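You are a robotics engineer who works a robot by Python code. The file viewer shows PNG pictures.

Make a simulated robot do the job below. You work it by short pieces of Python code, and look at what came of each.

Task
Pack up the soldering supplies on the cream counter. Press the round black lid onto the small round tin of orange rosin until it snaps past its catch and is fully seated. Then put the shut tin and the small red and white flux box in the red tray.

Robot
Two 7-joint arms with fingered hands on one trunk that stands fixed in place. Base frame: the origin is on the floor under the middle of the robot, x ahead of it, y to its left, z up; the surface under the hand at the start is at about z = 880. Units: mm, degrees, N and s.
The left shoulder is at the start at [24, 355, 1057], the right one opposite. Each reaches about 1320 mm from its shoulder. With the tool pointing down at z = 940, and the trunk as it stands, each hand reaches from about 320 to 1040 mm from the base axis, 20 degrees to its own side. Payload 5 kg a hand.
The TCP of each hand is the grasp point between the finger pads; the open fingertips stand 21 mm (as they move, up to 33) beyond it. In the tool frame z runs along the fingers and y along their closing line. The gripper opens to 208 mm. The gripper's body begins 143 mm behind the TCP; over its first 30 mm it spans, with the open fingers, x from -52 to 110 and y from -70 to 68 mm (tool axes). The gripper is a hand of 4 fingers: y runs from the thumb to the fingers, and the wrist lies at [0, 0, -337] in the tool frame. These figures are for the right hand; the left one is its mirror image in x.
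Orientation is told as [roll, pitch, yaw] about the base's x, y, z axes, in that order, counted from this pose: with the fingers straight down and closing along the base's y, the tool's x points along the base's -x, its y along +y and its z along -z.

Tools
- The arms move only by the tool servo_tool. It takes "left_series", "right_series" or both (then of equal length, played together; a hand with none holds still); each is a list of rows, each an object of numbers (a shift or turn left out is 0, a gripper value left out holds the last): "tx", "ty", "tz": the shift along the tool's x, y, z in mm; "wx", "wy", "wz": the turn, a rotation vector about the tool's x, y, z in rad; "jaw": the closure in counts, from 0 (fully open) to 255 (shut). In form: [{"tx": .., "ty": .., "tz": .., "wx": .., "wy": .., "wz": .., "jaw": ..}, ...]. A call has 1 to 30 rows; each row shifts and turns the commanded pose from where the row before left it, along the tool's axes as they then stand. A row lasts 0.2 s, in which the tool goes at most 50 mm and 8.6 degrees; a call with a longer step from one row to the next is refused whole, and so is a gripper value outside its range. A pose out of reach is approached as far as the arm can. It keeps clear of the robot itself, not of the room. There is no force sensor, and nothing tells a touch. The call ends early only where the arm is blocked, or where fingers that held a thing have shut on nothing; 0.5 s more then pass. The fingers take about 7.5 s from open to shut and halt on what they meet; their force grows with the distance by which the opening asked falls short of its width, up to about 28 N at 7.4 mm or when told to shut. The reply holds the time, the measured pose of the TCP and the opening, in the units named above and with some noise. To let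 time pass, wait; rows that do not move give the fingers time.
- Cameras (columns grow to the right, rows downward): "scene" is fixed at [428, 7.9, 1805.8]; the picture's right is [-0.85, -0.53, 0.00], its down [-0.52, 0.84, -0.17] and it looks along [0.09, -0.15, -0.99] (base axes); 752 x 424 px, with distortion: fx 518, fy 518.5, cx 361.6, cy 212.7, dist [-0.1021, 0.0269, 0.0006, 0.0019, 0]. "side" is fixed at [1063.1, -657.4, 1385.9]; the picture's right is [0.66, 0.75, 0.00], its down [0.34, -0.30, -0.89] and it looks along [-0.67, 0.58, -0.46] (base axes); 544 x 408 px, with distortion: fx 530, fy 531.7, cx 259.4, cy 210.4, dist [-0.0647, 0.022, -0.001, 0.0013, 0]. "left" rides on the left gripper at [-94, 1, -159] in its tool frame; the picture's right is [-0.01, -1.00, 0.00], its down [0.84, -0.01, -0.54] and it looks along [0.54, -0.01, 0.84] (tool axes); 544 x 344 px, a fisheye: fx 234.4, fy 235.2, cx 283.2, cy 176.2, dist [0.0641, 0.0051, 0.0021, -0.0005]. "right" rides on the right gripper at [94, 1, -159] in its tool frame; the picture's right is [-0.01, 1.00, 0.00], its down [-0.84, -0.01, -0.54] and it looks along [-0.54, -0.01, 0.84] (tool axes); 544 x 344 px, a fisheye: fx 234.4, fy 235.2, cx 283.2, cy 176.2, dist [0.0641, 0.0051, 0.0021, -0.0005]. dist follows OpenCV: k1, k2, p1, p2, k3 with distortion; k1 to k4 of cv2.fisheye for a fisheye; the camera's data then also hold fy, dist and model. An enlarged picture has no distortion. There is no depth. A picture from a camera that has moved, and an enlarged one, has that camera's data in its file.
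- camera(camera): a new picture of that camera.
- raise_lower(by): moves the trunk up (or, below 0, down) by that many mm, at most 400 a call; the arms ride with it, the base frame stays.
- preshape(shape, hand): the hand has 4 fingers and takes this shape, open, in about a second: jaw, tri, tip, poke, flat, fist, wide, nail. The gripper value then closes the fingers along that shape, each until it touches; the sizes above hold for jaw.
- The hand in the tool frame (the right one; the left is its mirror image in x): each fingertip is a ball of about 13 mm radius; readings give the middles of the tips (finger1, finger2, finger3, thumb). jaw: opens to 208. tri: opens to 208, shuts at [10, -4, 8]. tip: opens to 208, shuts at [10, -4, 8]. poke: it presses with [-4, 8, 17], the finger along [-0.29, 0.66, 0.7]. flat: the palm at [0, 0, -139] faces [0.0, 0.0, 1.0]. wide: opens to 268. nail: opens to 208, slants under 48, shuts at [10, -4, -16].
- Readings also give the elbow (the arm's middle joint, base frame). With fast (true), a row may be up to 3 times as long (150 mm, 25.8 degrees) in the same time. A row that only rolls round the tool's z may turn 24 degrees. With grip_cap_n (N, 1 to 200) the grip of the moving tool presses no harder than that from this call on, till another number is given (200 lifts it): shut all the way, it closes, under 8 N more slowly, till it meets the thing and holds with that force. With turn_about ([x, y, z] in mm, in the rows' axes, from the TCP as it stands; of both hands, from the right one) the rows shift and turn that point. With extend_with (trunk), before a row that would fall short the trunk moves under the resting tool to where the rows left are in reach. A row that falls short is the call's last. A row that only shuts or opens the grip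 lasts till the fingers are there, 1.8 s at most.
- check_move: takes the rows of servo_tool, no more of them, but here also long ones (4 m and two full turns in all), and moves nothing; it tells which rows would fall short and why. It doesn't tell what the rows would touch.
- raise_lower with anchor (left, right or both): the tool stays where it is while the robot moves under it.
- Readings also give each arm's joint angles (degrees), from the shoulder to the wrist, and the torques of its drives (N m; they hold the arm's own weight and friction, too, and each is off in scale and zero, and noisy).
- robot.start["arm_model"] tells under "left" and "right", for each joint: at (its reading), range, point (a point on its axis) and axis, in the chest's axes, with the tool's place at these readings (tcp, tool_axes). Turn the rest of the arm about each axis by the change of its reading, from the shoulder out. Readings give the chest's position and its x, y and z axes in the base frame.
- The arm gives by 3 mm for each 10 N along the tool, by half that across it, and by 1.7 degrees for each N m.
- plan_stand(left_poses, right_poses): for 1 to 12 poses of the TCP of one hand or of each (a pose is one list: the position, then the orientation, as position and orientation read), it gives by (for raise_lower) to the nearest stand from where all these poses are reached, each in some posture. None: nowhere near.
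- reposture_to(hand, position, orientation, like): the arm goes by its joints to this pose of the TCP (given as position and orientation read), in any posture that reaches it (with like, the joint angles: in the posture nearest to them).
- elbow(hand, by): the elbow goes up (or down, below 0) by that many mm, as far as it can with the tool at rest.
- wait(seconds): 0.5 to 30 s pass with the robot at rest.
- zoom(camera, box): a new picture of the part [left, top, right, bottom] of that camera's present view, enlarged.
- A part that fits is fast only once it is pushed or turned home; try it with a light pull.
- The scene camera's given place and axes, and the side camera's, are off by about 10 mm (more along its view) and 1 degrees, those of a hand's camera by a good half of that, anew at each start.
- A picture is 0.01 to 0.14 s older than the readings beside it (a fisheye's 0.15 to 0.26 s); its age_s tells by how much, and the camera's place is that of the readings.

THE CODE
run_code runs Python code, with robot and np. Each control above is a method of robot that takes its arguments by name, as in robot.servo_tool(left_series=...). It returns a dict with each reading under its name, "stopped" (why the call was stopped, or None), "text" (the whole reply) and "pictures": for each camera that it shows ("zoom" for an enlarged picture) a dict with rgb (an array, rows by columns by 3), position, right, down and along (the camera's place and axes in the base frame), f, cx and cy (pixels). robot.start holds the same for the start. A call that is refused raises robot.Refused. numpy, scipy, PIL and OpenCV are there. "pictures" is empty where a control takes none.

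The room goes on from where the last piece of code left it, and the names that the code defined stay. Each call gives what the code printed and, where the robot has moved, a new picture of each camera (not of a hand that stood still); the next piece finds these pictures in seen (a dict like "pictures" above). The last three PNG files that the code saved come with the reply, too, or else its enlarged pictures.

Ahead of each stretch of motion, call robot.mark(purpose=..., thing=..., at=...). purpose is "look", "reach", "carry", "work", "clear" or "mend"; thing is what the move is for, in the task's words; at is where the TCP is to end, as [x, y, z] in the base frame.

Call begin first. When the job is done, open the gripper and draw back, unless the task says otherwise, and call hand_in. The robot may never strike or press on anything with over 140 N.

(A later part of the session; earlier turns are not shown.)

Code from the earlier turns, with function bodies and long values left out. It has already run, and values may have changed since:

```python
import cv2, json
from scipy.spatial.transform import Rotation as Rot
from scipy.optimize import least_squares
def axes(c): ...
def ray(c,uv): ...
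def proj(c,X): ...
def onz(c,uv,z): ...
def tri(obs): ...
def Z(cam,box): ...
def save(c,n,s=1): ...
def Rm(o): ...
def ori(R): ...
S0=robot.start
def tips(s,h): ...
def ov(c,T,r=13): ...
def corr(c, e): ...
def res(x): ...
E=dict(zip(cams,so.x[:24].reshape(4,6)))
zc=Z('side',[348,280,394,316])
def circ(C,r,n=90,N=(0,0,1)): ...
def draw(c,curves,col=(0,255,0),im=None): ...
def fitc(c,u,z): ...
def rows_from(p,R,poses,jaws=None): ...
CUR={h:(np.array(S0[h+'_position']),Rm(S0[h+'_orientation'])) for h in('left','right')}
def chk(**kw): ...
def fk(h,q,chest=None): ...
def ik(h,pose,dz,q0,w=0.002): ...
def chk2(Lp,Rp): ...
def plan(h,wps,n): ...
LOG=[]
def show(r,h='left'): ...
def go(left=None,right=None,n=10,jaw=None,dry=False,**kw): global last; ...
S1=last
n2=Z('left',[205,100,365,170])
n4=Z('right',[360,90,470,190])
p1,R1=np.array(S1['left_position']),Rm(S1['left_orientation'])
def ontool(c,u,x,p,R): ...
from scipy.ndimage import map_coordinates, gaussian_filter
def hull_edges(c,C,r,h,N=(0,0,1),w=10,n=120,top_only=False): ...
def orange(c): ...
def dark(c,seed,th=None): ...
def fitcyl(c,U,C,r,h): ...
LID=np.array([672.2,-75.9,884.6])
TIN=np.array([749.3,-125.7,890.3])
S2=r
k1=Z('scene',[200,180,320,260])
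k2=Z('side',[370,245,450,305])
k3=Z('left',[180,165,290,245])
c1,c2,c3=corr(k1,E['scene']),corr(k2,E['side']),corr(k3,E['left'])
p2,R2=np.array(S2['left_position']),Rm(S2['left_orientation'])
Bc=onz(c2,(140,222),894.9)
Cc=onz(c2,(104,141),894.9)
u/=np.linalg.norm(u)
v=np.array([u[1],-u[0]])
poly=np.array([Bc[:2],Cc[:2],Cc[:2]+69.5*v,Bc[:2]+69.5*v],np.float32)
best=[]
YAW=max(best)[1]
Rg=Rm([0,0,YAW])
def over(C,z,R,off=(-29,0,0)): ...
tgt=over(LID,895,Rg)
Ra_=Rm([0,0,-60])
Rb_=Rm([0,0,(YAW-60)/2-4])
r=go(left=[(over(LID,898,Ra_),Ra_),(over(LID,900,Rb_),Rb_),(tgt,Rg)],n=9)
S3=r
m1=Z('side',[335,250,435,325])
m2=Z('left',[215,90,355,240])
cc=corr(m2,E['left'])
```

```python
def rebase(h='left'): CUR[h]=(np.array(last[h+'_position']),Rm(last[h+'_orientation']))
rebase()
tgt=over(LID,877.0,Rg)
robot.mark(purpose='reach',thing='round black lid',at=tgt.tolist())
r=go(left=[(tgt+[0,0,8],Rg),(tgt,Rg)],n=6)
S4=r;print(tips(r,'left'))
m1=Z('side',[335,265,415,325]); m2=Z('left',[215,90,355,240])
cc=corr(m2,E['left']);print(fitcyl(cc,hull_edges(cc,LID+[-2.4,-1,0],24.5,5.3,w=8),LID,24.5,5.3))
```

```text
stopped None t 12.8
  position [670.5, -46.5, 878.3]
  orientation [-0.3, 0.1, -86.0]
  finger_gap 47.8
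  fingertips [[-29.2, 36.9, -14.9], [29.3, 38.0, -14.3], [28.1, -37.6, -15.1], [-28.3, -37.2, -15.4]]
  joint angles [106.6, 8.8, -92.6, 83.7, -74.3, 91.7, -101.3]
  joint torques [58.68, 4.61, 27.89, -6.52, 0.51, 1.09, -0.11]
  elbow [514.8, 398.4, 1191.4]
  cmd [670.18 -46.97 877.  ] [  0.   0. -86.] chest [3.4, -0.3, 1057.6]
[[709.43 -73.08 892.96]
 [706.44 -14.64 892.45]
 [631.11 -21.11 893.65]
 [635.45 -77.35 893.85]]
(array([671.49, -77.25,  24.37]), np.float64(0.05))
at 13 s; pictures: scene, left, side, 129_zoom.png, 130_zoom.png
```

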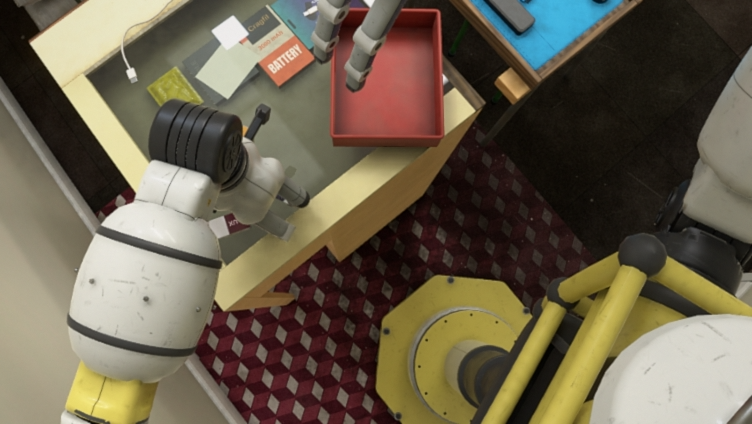

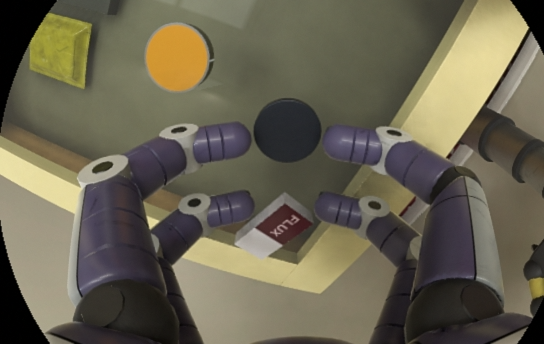

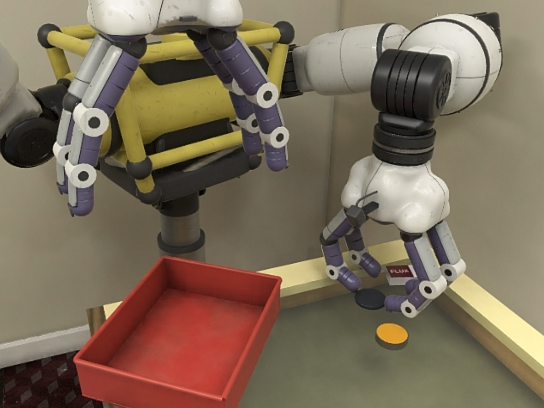

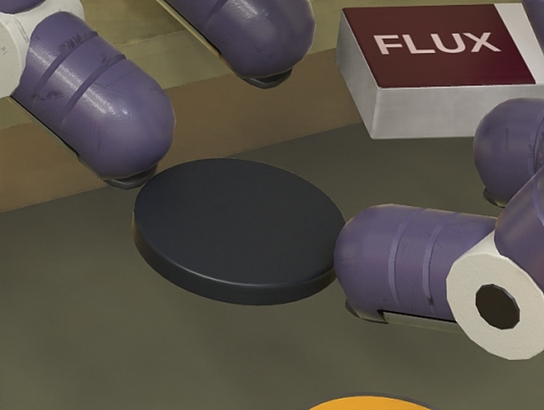

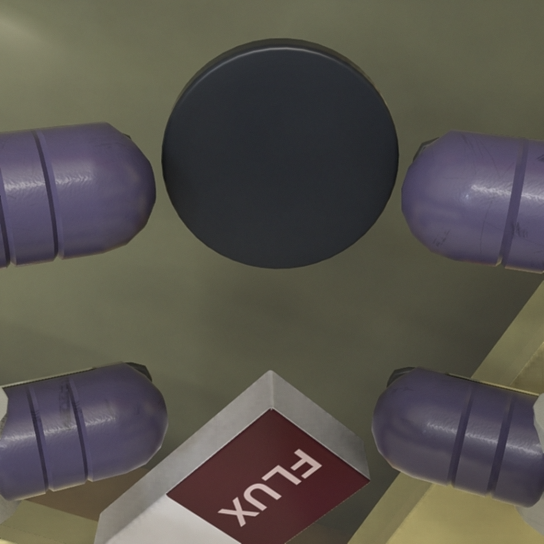

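```python
# fixed camera model in the tool frame
def toolcam(c,s):
    p,R=np.array(s['left_position']),Rm(s['left_orientation']);return R.T@(c['position']-p),axes(c)@R
tc=[toolcam(s['pictures']['left'],s) for s in (S0,S1,S2,S3,S4) if 'left' in s['pictures']]+[toolcam(n2,S1),toolcam(m2,S4)]
print(np.array([t[0] for t in tc]))
TCpos=np.mean([t[0] for t in tc],0);TCax=Rot.from_matrix([t[1] for t in tc]).mean().as_matrix()
FL=np.diag([1.,-1,-1])  # flipped tool frame: z up
def tcam(c):
    d=dict(c);d['position']=FL@TCpos;d['right'],d['down'],d['along']=TCax@FL;return corr(d,E['left'])
ct=tcam(m2)
print('balls',onz(ct,[(90,191),(468,199)],15.1)@FL)
x,_=fitcyl(ct,hull_edges(cc,LID+[-.7,-1.3,0],24.5,5.3,w=5),np.array([-29,0,6.3]),24.5,5.3);print('lid',x*[1,-1,1])
robot.mark(purpose='reach',thing='round black lid',at=[670.3,-47.2,876.5])
def step(rows,**kw):
    global last
    r=robot.servo_tool(left_series=rows,**kw);p,R=CUR['left']
    for w in rows:
        p=p+R@[w.get(k,0) for k in('tx','ty','tz')];R=R@Rot.from_rotvec([w.get(k,0) for k in('wx','wy','wz')]).as_matrix()
    CUR['left']=(p,R);last=r;LOG.append(r);show(r);return r
r=step([{'tx':-.6,'tz':1.0},{'tz':1.0}])
```

```text
[[ -93.61    1.7  -156.94]
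 [ -92.93    1.04 -158.56]
 [ -93.36    2.14 -159.28]]
balls [[-28.72  35.87 -15.1 ]
 [-28.49 -38.57 -15.1 ]]
lid [-31.13  -1.41  24.18]
stopped None t 13.5
  position [672.5, -47.6, 877.2]
  orientation [-0.2, 0.1, -86.0]
  finger_gap 48.0
  fingertips [[-29.3, 37.1, -15.4], [28.8, 37.2, -15.7], [29.7, -36.7, -16.2], [-28.3, -37.2, -15.4]]
  joint angles [106.5, 8.7, -92.7, 83.6, -74.4, 91.7, -101.2]
  joint torques [57.85, 2.73, 23.42, -3.93, 0.37, 0.95, -0.43]
  elbow [515.8, 398.8, 1190.5]
  cmd [670.22 -47.57 875.  ] [  0.   0. -86.] chest [3.2, -0.3, 1057.7]
at 13 s; pictures: scene, side
```

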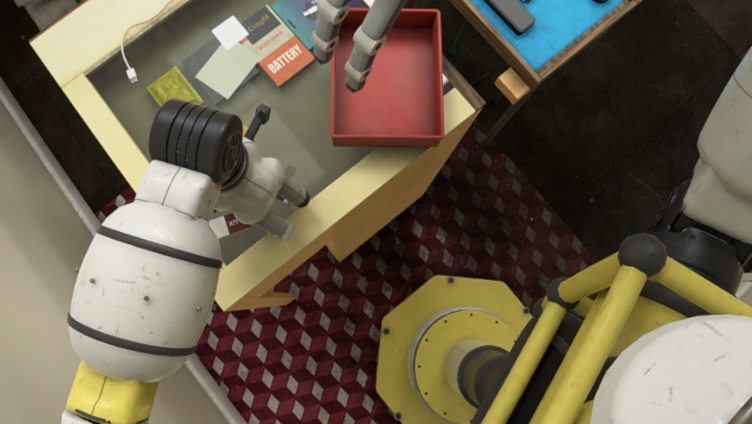

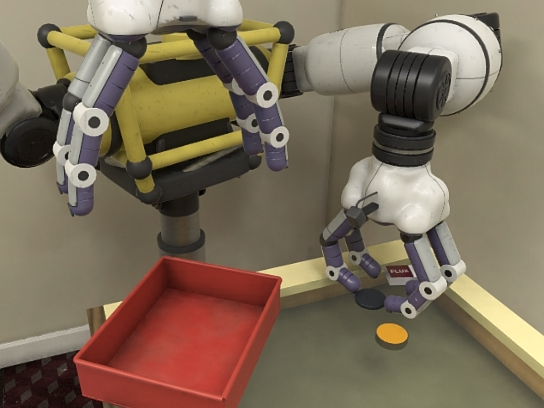

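```python
S5=last
m1=Z('side',[335,265,415,325]); m2=Z('left',[215,90,355,240])
def lid_tool(c,guess,z):
    ct=tcam(c);g=np.array([guess[0],-guess[1],z],float)
    for w in (10,4):
        x,e=fitcyl(ct,hull_edges(ct,g,24.45,5.3,w=w),g,24.45,5.3);g[:2]=x[:2]
    return x*[1,-1,1],e
for z in (4,5,6,7): print(z,lid_tool(m2,(-30,-2),z))
save(ov(corr(m1,E['side']),tips(S5,'left')),'b.png',1.5);save(m2,'a.png')
```

```text
4 (array([-29.51,  -2.3 ,  24.88]), np.float64(0.03))
5 (array([-29.92,  -2.27,  24.72]), np.float64(0.03))
6 (array([-30.33,  -2.23,  24.56]), np.float64(0.02))
7 (array([-30.74,  -2.2 ,  24.4 ]), np.float64(0.03))
at 13 s; pictures: b.png, a.png
```

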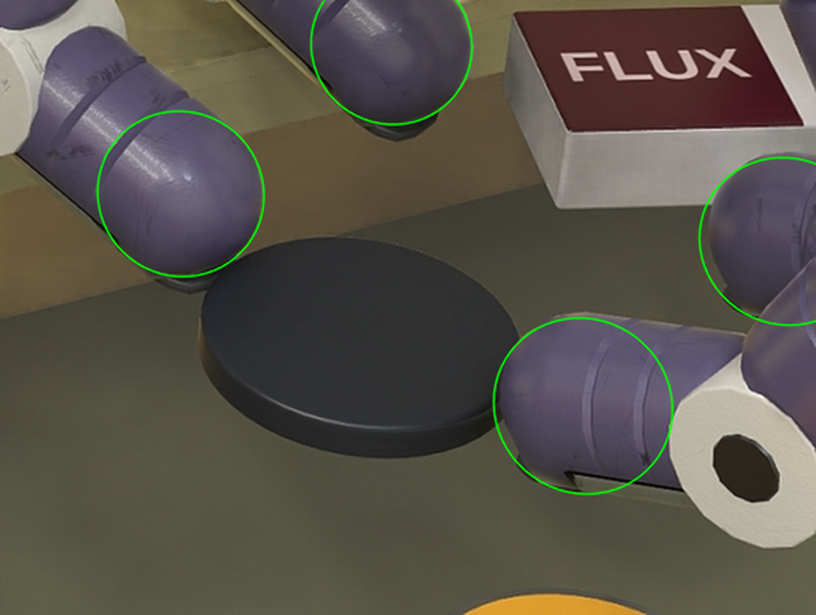

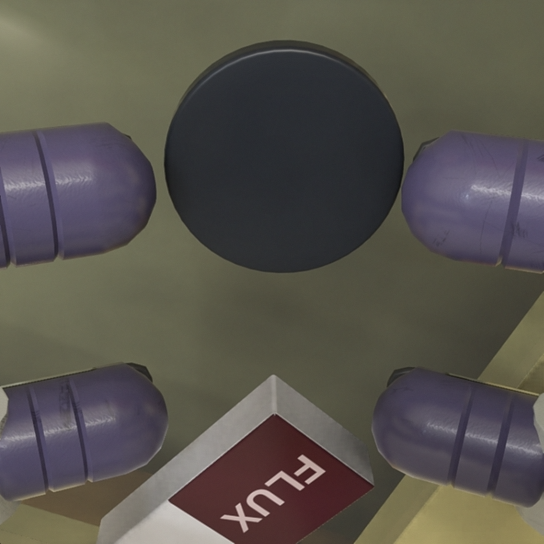

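```python
r=step([{'jaw':217},{},{}],grip_cap_n=5)
m1=Z('side',[335,265,415,325]); m2=Z('left',[215,90,355,240])
for z in (6,7): print(z,lid_tool(m2,(-30,-2),z))
```

```text
stopped None t 14.6
  position [672.6, -47.8, 877.1]
  orientation [0.3, 0.2, -86.0]
  finger_gap 38.1
  fingertips [[-29.5, 33.3, -15.8], [28.8, 26.9, -17.1], [29.1, -27.1, -17.4], [-29.5, -33.6, -16.0]]
  joint angles [106.6, 8.8, -92.8, 84.0, -74.8, 91.5, -101.0]
  joint torques [59.3, 2.44, 25.09, -7.58, 0.58, 1.09, -0.12]
  elbow [515.8, 395.2, 1193.2]
  cmd [670.22 -47.57 875.  ] [  0.   0. -86.] chest [3.2, -0.3, 1057.6]
6 (array([-29.36,  -0.84,  24.71]), np.float64(0.03))
7 (array([-29.78,  -0.81,  24.55]), np.float64(0.04))
at 15 s; pictures: scene, left, side, 137_zoom.png, 138_zoom.png
```

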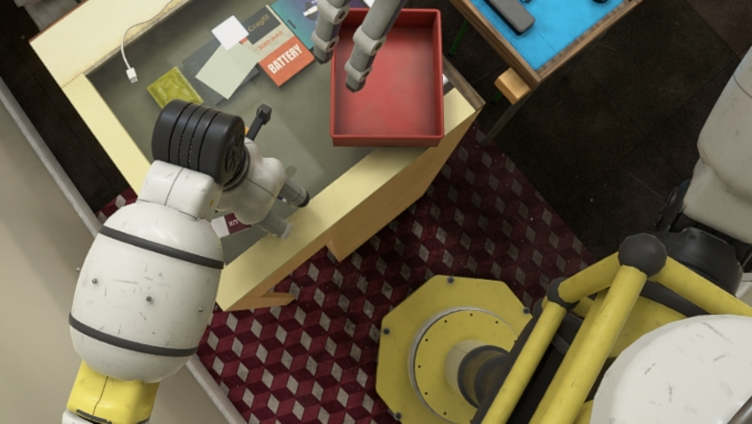

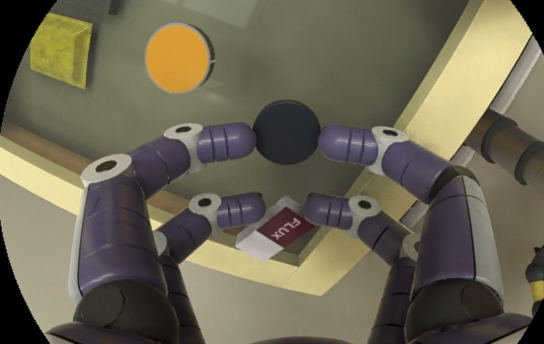

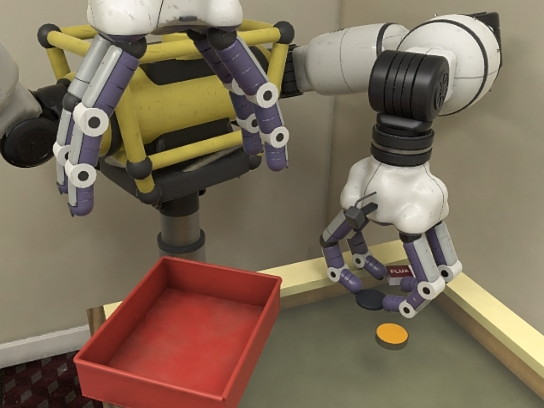

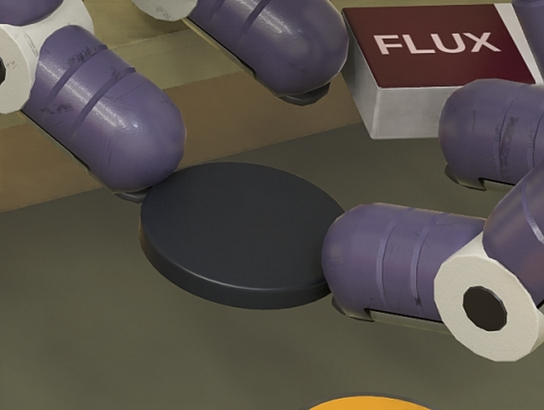

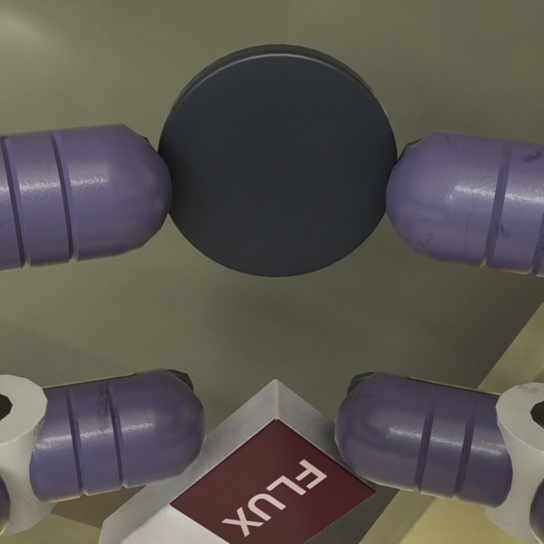

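```python
S6=last
robot.mark(purpose='carry',thing='round black lid',at=over(TIN,887,Rm([0,0,-70])).tolist())
r=step([{'tz':-4},{'tz':-8},{'tz':-8},{'tz':-7}])
m1=Z('side',[335,255,415,315]); m2=Z('left',[215,90,355,240])
for z in (6,7): print(z,lid_tool(m2,(-30,-2),z))
```

```text
stopped None t 15.9
  position [672.5, -47.3, 901.6]
  orientation [0.3, 0.3, -86.0]
  finger_gap 37.5
  fingertips [[-29.7, 33.0, -15.0], [28.8, 26.9, -17.1], [29.1, -27.1, -17.4], [-29.5, -33.6, -16.0]]
  joint angles [107.9, 8.4, -91.7, 82.9, -73.7, 93.1, -101.4]
  joint torques [61.51, 3.34, 25.39, -6.42, 0.44, 1.31, -0.17]
  elbow [513.8, 393.3, 1203.4]
  cmd [670.22 -47.57 902.  ] [  0.   0. -86.] chest [3.3, -0.3, 1057.6]
6 (array([-29.88,  -1.05,  24.48]), np.float64(0.08))
7 (array([-30.3 ,  -1.02,  24.32]), np.float64(0.08))
at 16 s; pictures: scene, left, side, 141_zoom.png, 142_zoom.png
```

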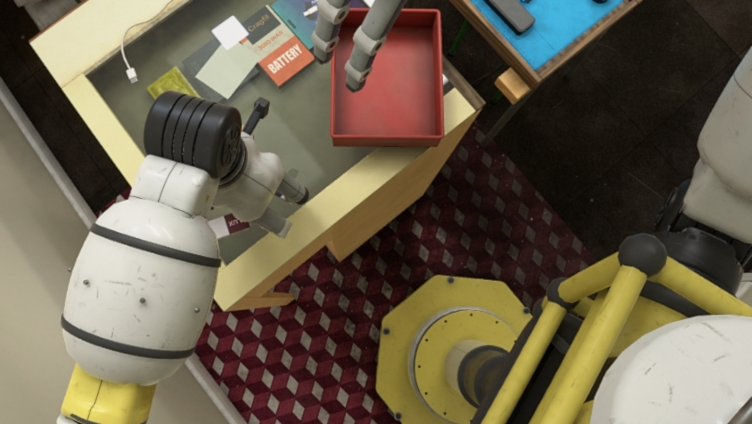

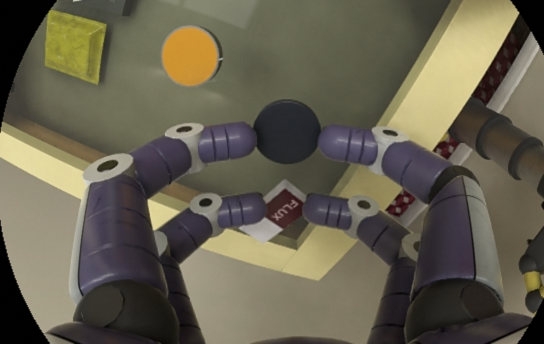

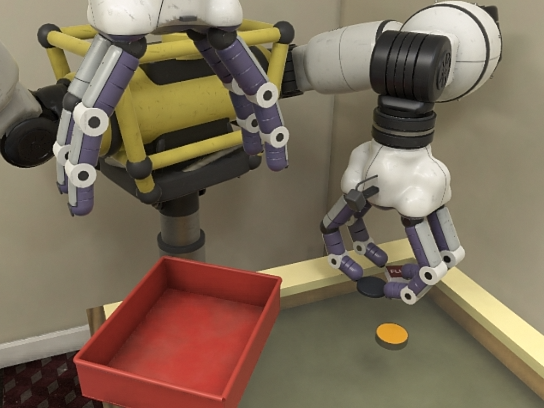

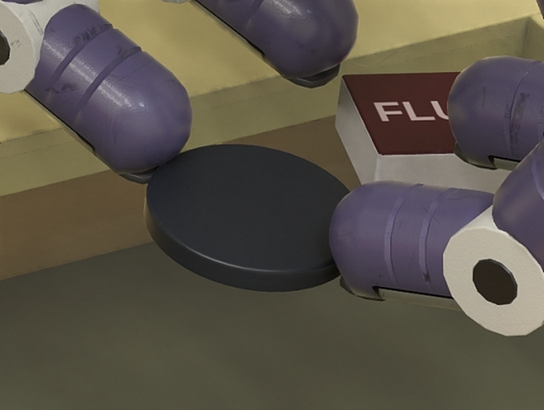

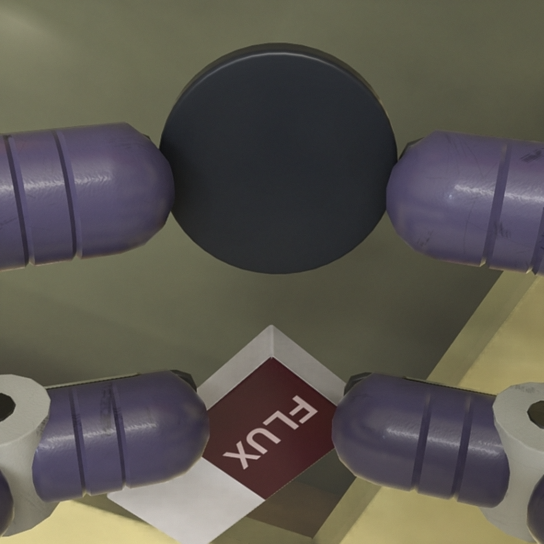

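```python
S7=last
def sil_res(c,U,C,N,r,h):
    N=np.array(N)/np.linalg.norm(N);d=ray(c,U);o=c['position']-C
    A=o+d*((-.3-o@N)/(d@N))[:,None]+.3*N;B=o+d*((-h-o@N)/(d@N))[:,None]+h*N;D=B-A
    t=np.clip((-A*D).sum(1)/(D*D).sum(1),0,1);return np.linalg.norm(A+D*t[:,None],axis=1)-r
def clean(c,U,rad=9):
    im=gaussian_filter(c['rgb'].astype(float),(1.5,1.5,0));m=((im[...,2]-im[...,1]>16)&(im[...,0]>=im[...,1])).astype(np.uint8)
    m=cv2.dilate(cv2.morphologyEx(m,cv2.MORPH_OPEN,np.ones((5,5))),np.ones((2*rad+1,)*2))
    return U[m[U[:,1].astype(int),U[:,0].astype(int)]==0]
def fittilt(c,C,r=24.5,h=5.3,free=True,ws=(12,5,4),sel=None):
    x=np.r_[C[:2],0,0.]
    for w in ws:
        U=clean(c,hull_edges(c,np.r_[x[:2],C[2]],r,h,np.r_[x[2:],1],w=w))
        if sel: U=U[sel(U)]
        s=least_squares(lambda x:np.r_[sil_res(c,U,np.r_[x[:2],C[2]],np.r_[x[2:]*free,1],r,h),x[2:]*.1],x,loss='cauchy',f_scale=.15);x=s.x
    return np.r_[x[:2],np.degrees(x[2:])].round(2),np.median(abs(s.fun)).round(3),len(U)
cc=corr(m1,E['side'])
for z in (906,907,908,909): print(z,fittilt(cc,[674,-77,z]))
for z in (5,6,7): print(z,fittilt(tcam(m2),[-30,1,z]))
print('ref flat',fittilt(corr(zc,E['side']),LID))
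print('pred',np.array(S7['left_position'])+Rm(S7['left_orientation'])@[-29.9,0,-6])
t1=Z('side',[368,316,416,356]);t2=Z('left',[150,15,230,95])
print(fitc(corr(t1,E['side']),orange(t1),890.3),fitc(corr(t2,E['left']),orange(t2),890.3))
```

```text
906 (array([  670.72,   -72.93,  2969.45, -4456.8 ]), np.float64(0.492), 88)
907 (array([  671.46,   -73.85,  4385.28, -6046.93]), np.float64(0.423), 88)
908 (array([672.86, -75.63,   1.65,  -0.05]), np.float64(0.036), 90)
909 (array([673.65, -76.8 ,   1.58,   0.04]), np.float64(0.043), 90)
5 (array([-29.64,   0.91,  -1.48,  -1.6 ]), np.float64(0.061), 96)
6 (array([-29.87,   0.94,   0.15,  -1.32]), np.float64(0.02), 96)
7 (array([-30.1 ,   0.91,   1.63,  -1.31]), np.float64(0.045), 96)
ref flat (array([672.25, -75.88,   0.15,  -0.48]), np.float64(0.039), 121)
pred [674.56 -77.16 907.44]
(array([ 749.05, -125.36]), np.float64(21.465215600074075)) (array([ 749.43, -127.65]), np.float64(21.567753804769634))
at 16 s; pictures: 144_zoom.png, 145_zoom.png
```

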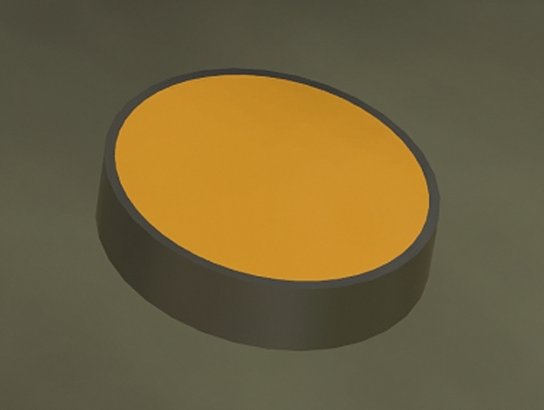

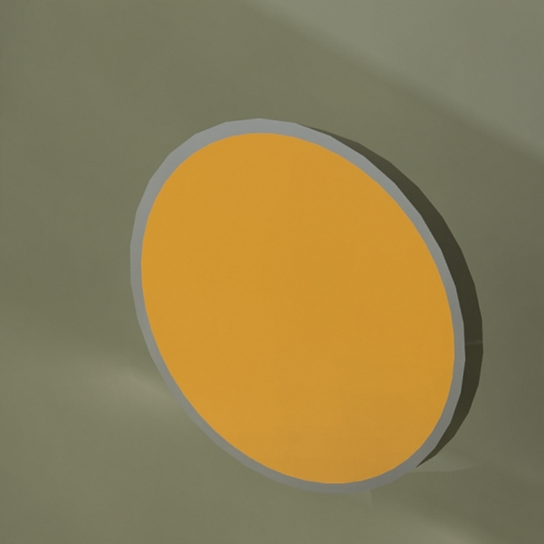

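```python
rebase()
nt=np.array([0.002,0.021,-1]);nt/=np.linalg.norm(nt)
Rp=Rm([0,0,-82]);Rp=Rot.from_rotvec(np.cross(Rp@nt,[0,0,1])).as_matrix()@Rp
TIN=np.array([749.05,-125.36,890.3]);OFF=np.array([-29.3,-.5,-6.5])
tgt=over(TIN,900.5,Rp,OFF);mid=(CUR['left'][0]+tgt)/2;mid[2]=906
robot.mark(purpose='carry',thing='round black lid',at=over(TIN,893,Rp,OFF).tolist())
r=go(left=[(mid,Rm([0,0,-84])),(tgt,Rp)],n=11)
def meas(zg):
    global m1,m2,m3
    m1=Z('side',[360,305,424,353]); m2=Z('left',[240,85,335,180]); m3=Z('right',[380,135,420,175])
    for z in (zg-1,zg,zg+1): print('side',z,fittilt(corr(m1,E['side']),np.r_[TIN[:2]+(z-zg)*np.array([.65,-1.1]),z],free=False,ws=(16,6,4)))
    print('hand',fittilt(tcam(m2),[-30,1,6]))
meas(900.5)
```

```text
stopped None t 18.5
  position [744.8, -96.3, 895.1]
  orientation [0.9, -0.1, -82.0]
  finger_gap 42.1
  fingertips [[-28.6, 33.1, -15.9], [28.8, 26.9, -17.1], [29.1, -27.1, -17.4], [-28.6, -34.0, -14.5]]
  joint angles [106.3, -0.2, -92.7, 65.5, -75.7, 93.7, -106.1]
  joint torques [63.94, 5.53, 21.66, -5.58, 0.24, 1.08, -0.17]
  elbow [519.1, 316.9, 1191.8]
  cmd [745.6  -96.24 894.07] [  1.2    0.11 -82.  ] chest [3.2, -0.3, 1057.6]
side 899.5 (array([ 749.41, -126.82,    0.  ,    0.  ]), np.float64(0.411), 105)
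side 900.5 (array([ 749.88, -127.82,    0.  ,    0.  ]), np.float64(0.39), 105)
side 901.5 (array([ 750.67, -128.77,    0.  ,    0.  ]), np.float64(0.42), 105)
hand (array([-29.82,   1.58,   0.3 ,   0.16]), np.float64(0.027), 98)
at 19 s; pictures: scene, left, side, 148_zoom.png, 149_zoom.png, 150_zoom.png
```

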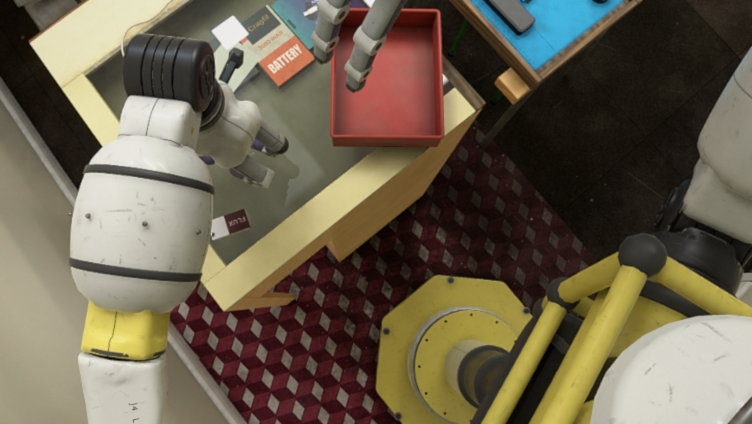

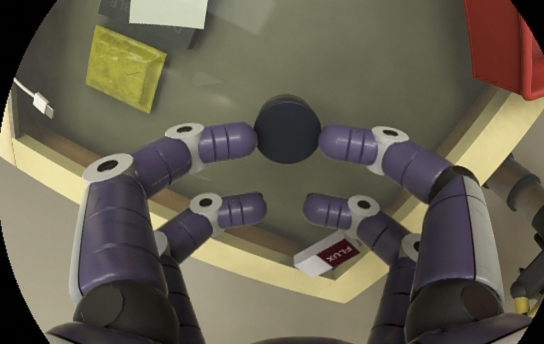

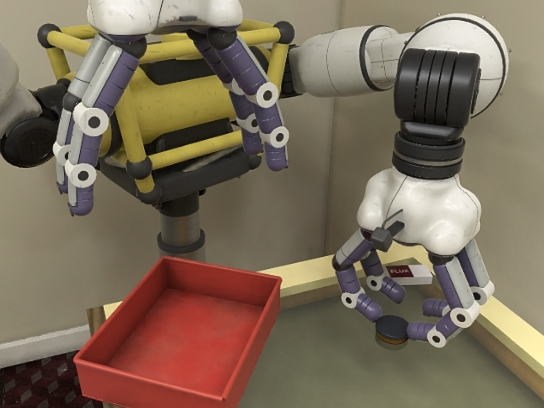

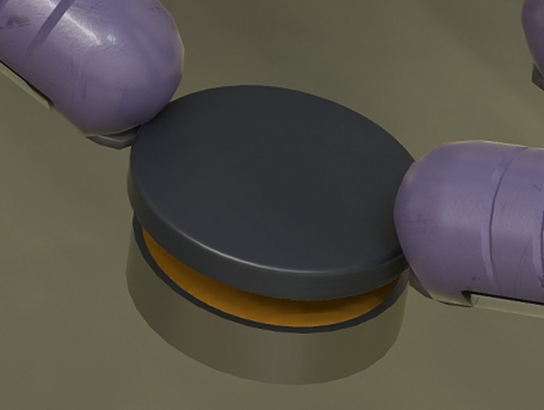

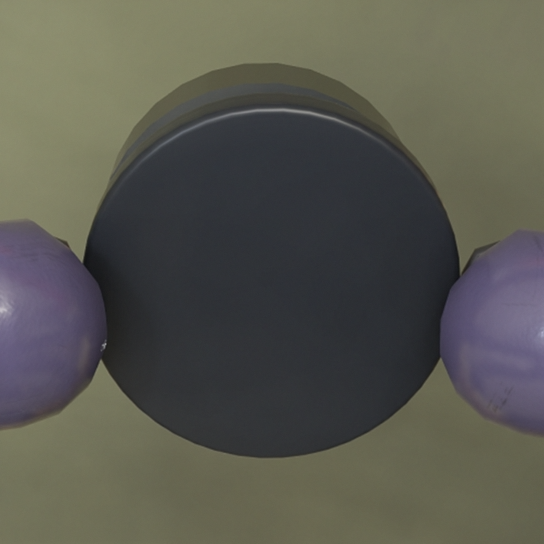

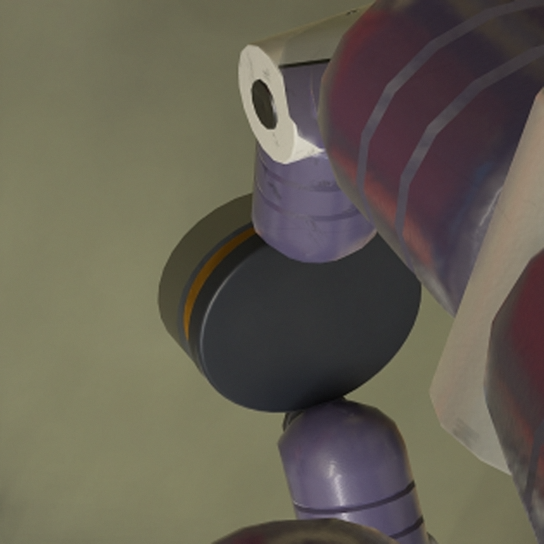

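```python
def cs_(c): return corr(c,E['side'])
RREF={k:n4[k] for k in('position','right','down','along')}
def cr_(c):
    d=corr({**c,**RREF},E['right']);d['position']=d['position']+[749.05-749.76,-125.36+126.05,0];return d
def fit5(cs,x0,ws=(10,6,4,3),pic=True):
    x=np.array(x0,float)
    for w in ws:
        Us=[clean(c,hull_edges(c,x[:3],24.5,5.3,np.r_[x[3:],1],w=w)) for c in cs]
        s=least_squares(lambda x:np.r_[np.concatenate([sil_res(c,U,x[:3],np.r_[x[3:],1],24.5,5.3) for c,U in zip(cs,Us)]),x[3:]*1.],x,loss='cauchy',f_scale=.15,x_scale=[1,1,1,.03,.03]);x=s.x
    print('rel tin',(x[:3]-TIN).round(2),'tilt',np.degrees(x[3:]).round(2),'res',np.median(abs(s.fun)).round(3))
    if pic:
        N=np.r_[x[3:],1];ims=[]
        for c,U in zip(cs,Us):
            im=draw(c,[circ(x[:3],24.5,N=N),circ(x[:3]-5.3*N,24.5,N=N)]);im=draw(c,[circ(TIN,22.9),circ(TIN-[0,0,11.1],22.9)],(255,0,0),im)
            for u in U: cv2.circle(im,tuple(map(int,u.round())),1,(255,255,255),-1)
            ims.append(np.pad(im,((0,544-len(im)),(0,0),(0,0))))
        save(np.hstack(ims),'fit.png')
    return x
xl=fit5([cs_(m1),cr_(m3)],[749.5,-126,900.5,0,0])
# hand camera: tin bottom edge against the lid
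ct=tcam(m2);p,R=np.array(last['left_position']),Rm(last['left_orientation'])
cw=dict(ct);cw['position']=p+R@FL@ct['position']
for k in('right','down','along'): cw[k]=R@FL@ct[k]
lw=p+R@[-29.82,-1.58,-6];print('lid by hand cam',lw)
U=hull_edges(cw,[749.3,-127.3,879.2],22.9,0,w=14,top_only=True);U=U[U[:,1]<150];q=onz(cw,U,879.2)[:,:2]
s=least_squares(lambda x:np.linalg.norm(q-x,axis=1)-22.9,[749,-127],loss='cauchy',f_scale=.1);print('tin by hand cam',s.x,np.median(abs(s.fun)),lw[:2]-s.x)
```

```text
rel tin [ 0.93 -0.08 10.69] tilt [ 0.81 -8.18] res 0.268
lid by hand cam [ 747.29 -126.05  901.13]
tin by hand cam [ 748.73 -127.24] 0.031238281308819893 [-1.44  1.19]
at 19 s; pictures: fit.png
```

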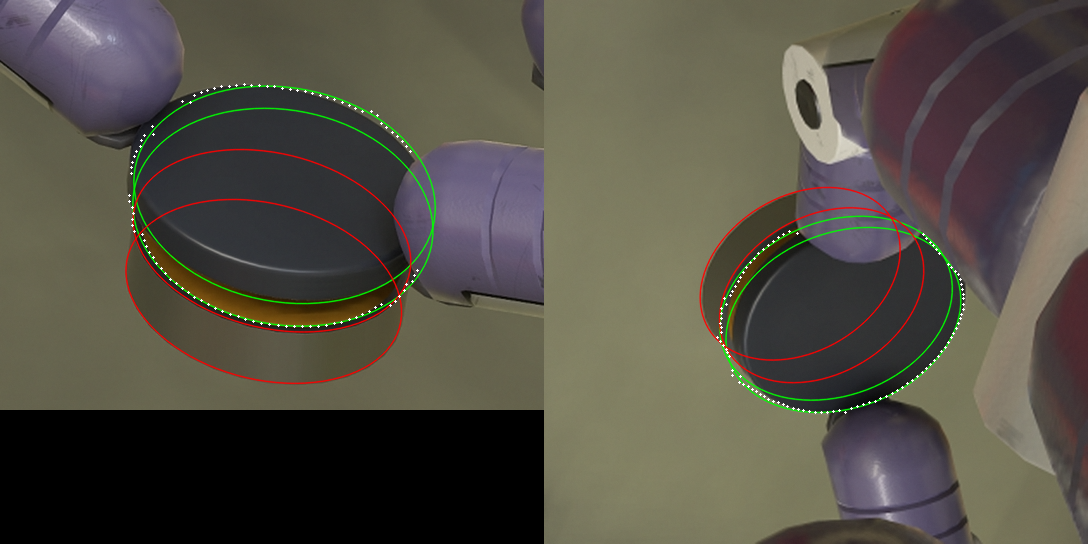

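```python
xl=fit5([cs_(m1),cr_(m3)],[747.7,-124.3,901.8,-.02,0],ws=(6,5,4,3,3))
```

```text
rel tin [-0.73  0.72 12.51] tilt [-0.37  0.19] res 0.16
at 19 s; pictures: fit.png
```

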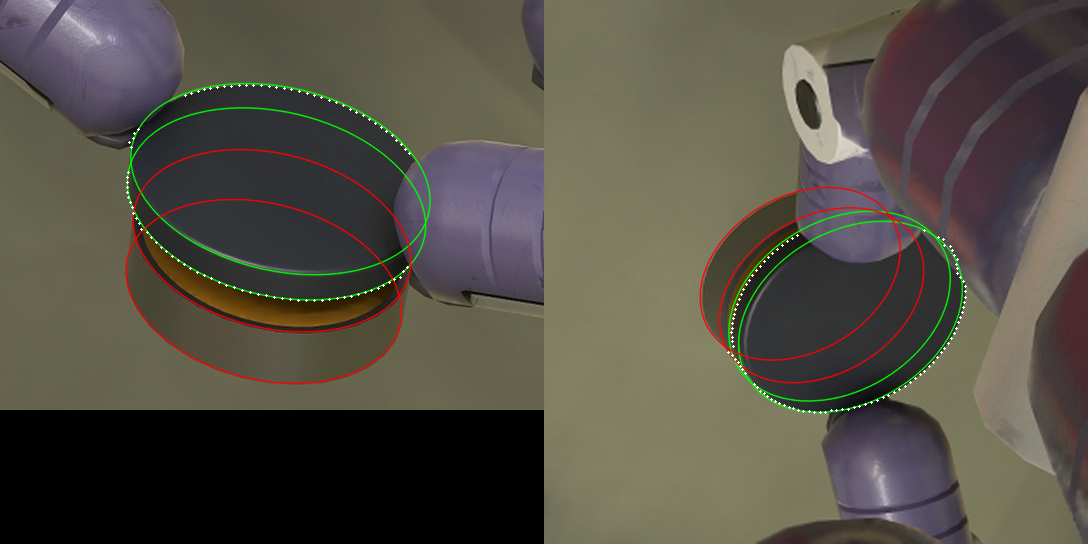

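```python
def dworld(d,n=1,**ex):
    t=CUR['left'][1].T@np.array(d,float)/n
    return [dict(tx=float(t[0]),ty=float(t[1]),tz=float(t[2]),**ex) for _ in range(n)]
r=step(dworld([1.1,-.9,-3],1)+dworld([0,0,-2.6],2))
def meas(g):
    global m1,m2,m3
    m1=Z('side',[360,308,424,356]); m2=Z('left',[240,85,335,180]); m3=Z('right',[380,135,420,175])
    x=fit5([cs_(m1),cr_(m3)],np.r_[TIN+g,0,0],ws=(5,4,3,3))
    h=fittilt(tcam(m2),[-29.8,1.5,6],ws=(6,4,3));print('hand',h);save(m2,'m2.png');save(m1,'m1.png',1.6)
    return x
xl=meas([0,0,6.5])
```

```text
stopped None t 19.5
  position [745.6, -97.6, 890.6]
  orientation [0.9, -0.2, -82.0]
  finger_gap 42.1
  fingertips [[-28.6, 33.1, -15.9], [28.8, 26.9, -17.1], [29.1, -27.1, -17.4], [-28.6, -34.0, -14.5]]
  joint angles [106.0, -0.3, -92.8, 65.4, -75.9, 93.3, -106.1]
  joint torques [64.18, 4.86, 22.91, -5.04, 0.36, 0.81, -0.3]
  elbow [519.2, 315.4, 1188.2]
  cmd [746.7  -97.14 888.47] [  1.2    0.11 -82.  ] chest [3.2, -0.3, 1057.6]
rel tin [ 0.55 -0.84  7.01] tilt [-0.57  0.39] res 0.035
hand (array([-30.03,   1.52,  -0.64,  -0.18]), np.float64(0.039), 98)
at 20 s; pictures: scene, left, side, fit.png, m2.png, m1.png
```

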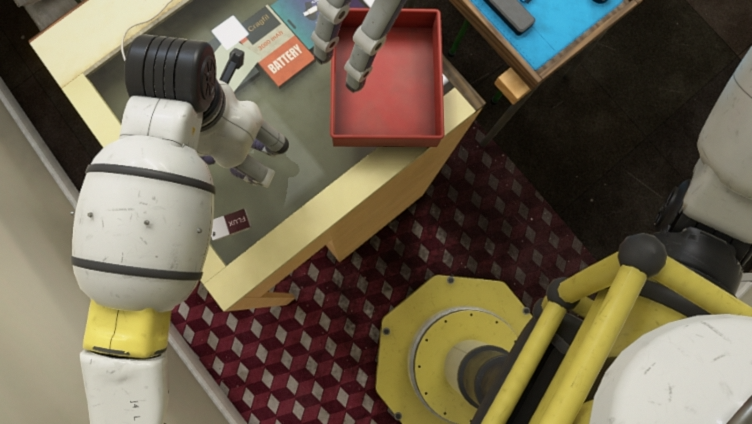

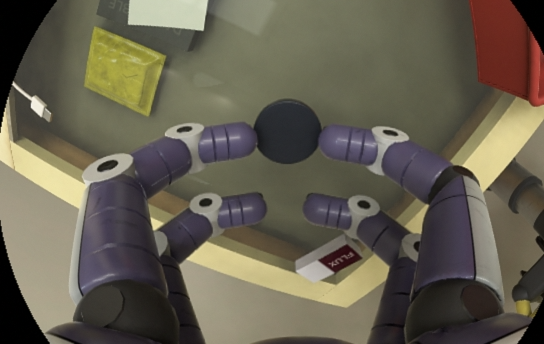

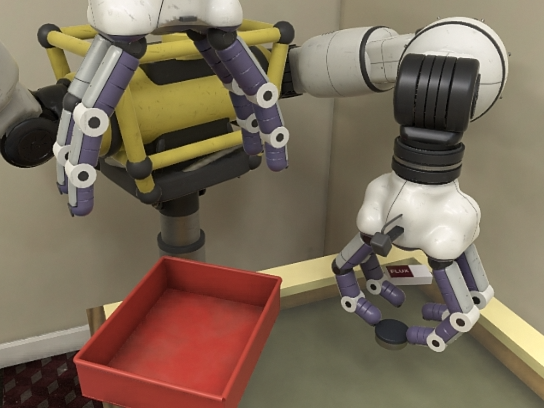

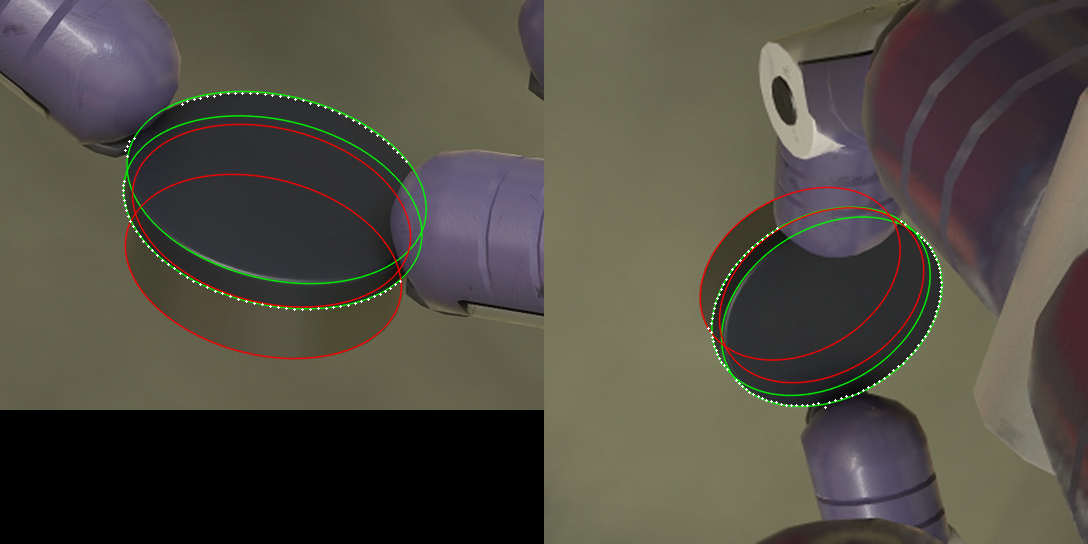

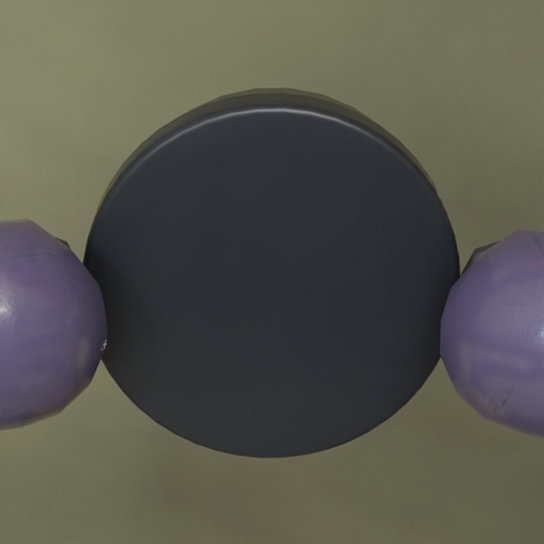

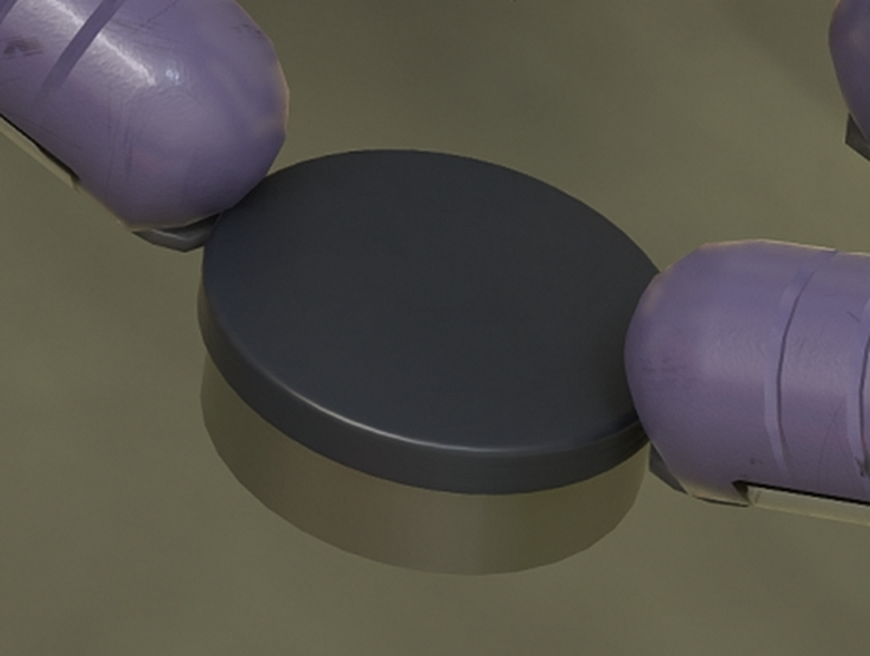

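```python
def handw(c):
    ct=tcam(c);p,R=np.array(last['left_position']),Rm(last['left_orientation'])
    cw=dict(ct);cw['position']=p+R@FL@ct['position']
    for k in('right','down','along'): cw[k]=R@FL@ct[k]
    return cw,p,R
cw,p,R=handw(m2);lw=p+R@[-29.82,-1.55,-6];print(lw)
for dz in (6,6.5,7):
    zb_=lw[2]-dz-11.1
    U=hull_edges(cw,[lw[0],lw[1]-.5,zb_],22.9,0,w=4,top_only=True);U=U[U[:,1]<170];q=onz(cw,U,zb_)[:,:2]
    s=least_squares(lambda x:np.linalg.norm(q-x,axis=1)-22.9,[749,-127],loss='cauchy',f_scale=.1);print(dz,np.median(abs(s.fun)),lw[:2]-s.x)
im=np.clip(m2['rgb'][60:260,70:480].astype(float)*2,0,255);save(im,'a.png',3)
```

```text
[ 748.12 -127.34  896.68]
6 0.3598653648471313 [-0.2   0.52]
6.5 0.3138702439622385 [-0.25  0.1 ]
7 0.290287345811306 [-0.04  0.5 ]
at 20 s; pictures: a.png
```

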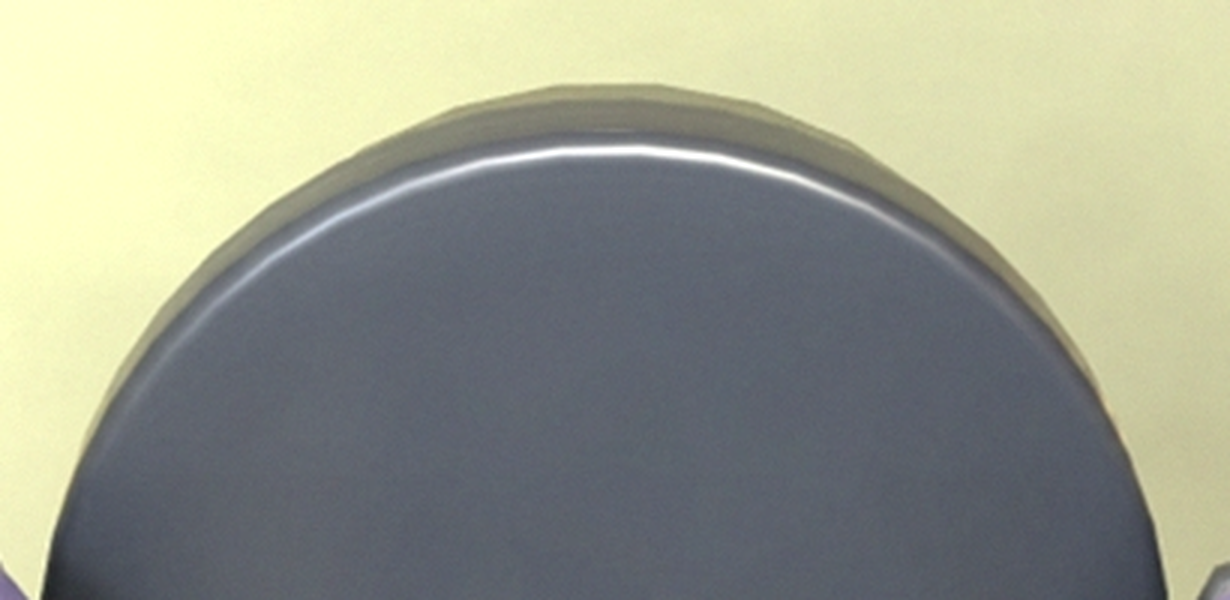

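```python
U=np.array([(455,107),(560,85),(660,83),(760,103),(850,141)])/3+[69.67,59.67]
for dz in (6,6.5,7):
    q=onz(cw,U,lw[2]-dz-11.1)[:,:2];s=least_squares(lambda x:np.linalg.norm(q-x,axis=1)-22.95,[749,-127]);print(dz,lw[:2]-s.x)
robot.mark(purpose='work',thing='round black lid',at=[745.6,-97.4,885.5])
r=step(dworld([-.1,.2,-4.2],4))
xl=meas([0,0,3.5])
```

```text
6 [ 0.41 -0.56]
6.5 [ 0.44 -0.67]
7 [ 0.47 -0.79]
stopped None t 20.5
  position [744.9, -97.5, 886.4]
  orientation [0.9, -0.1, -81.9]
  finger_gap 42.5
  fingertips [[-28.6, 33.1, -15.9], [28.8, 26.9, -17.1], [29.1, -27.1, -17.4], [-28.6, -34.0, -14.5]]
  joint angles [105.8, -0.2, -92.9, 65.7, -76.1, 93.1, -106.0]
  joint torques [62.85, 7.27, 23.3, -7.29, -0.02, 1.18, -0.22]
  elbow [516.0, 317.5, 1183.7]
  cmd [746.6  -96.94 884.27] [  1.2    0.11 -82.  ] chest [3.2, -0.3, 1057.6]
rel tin [ 0.16 -0.54  4.01] tilt [-0.28 -0.42] res 0.038
hand (array([-30.08,   1.48,  -1.9 ,  -0.5 ]), np.float64(0.043), 98)
at 21 s; pictures: scene, left, side, fit.png, m2.png, m1.png
```

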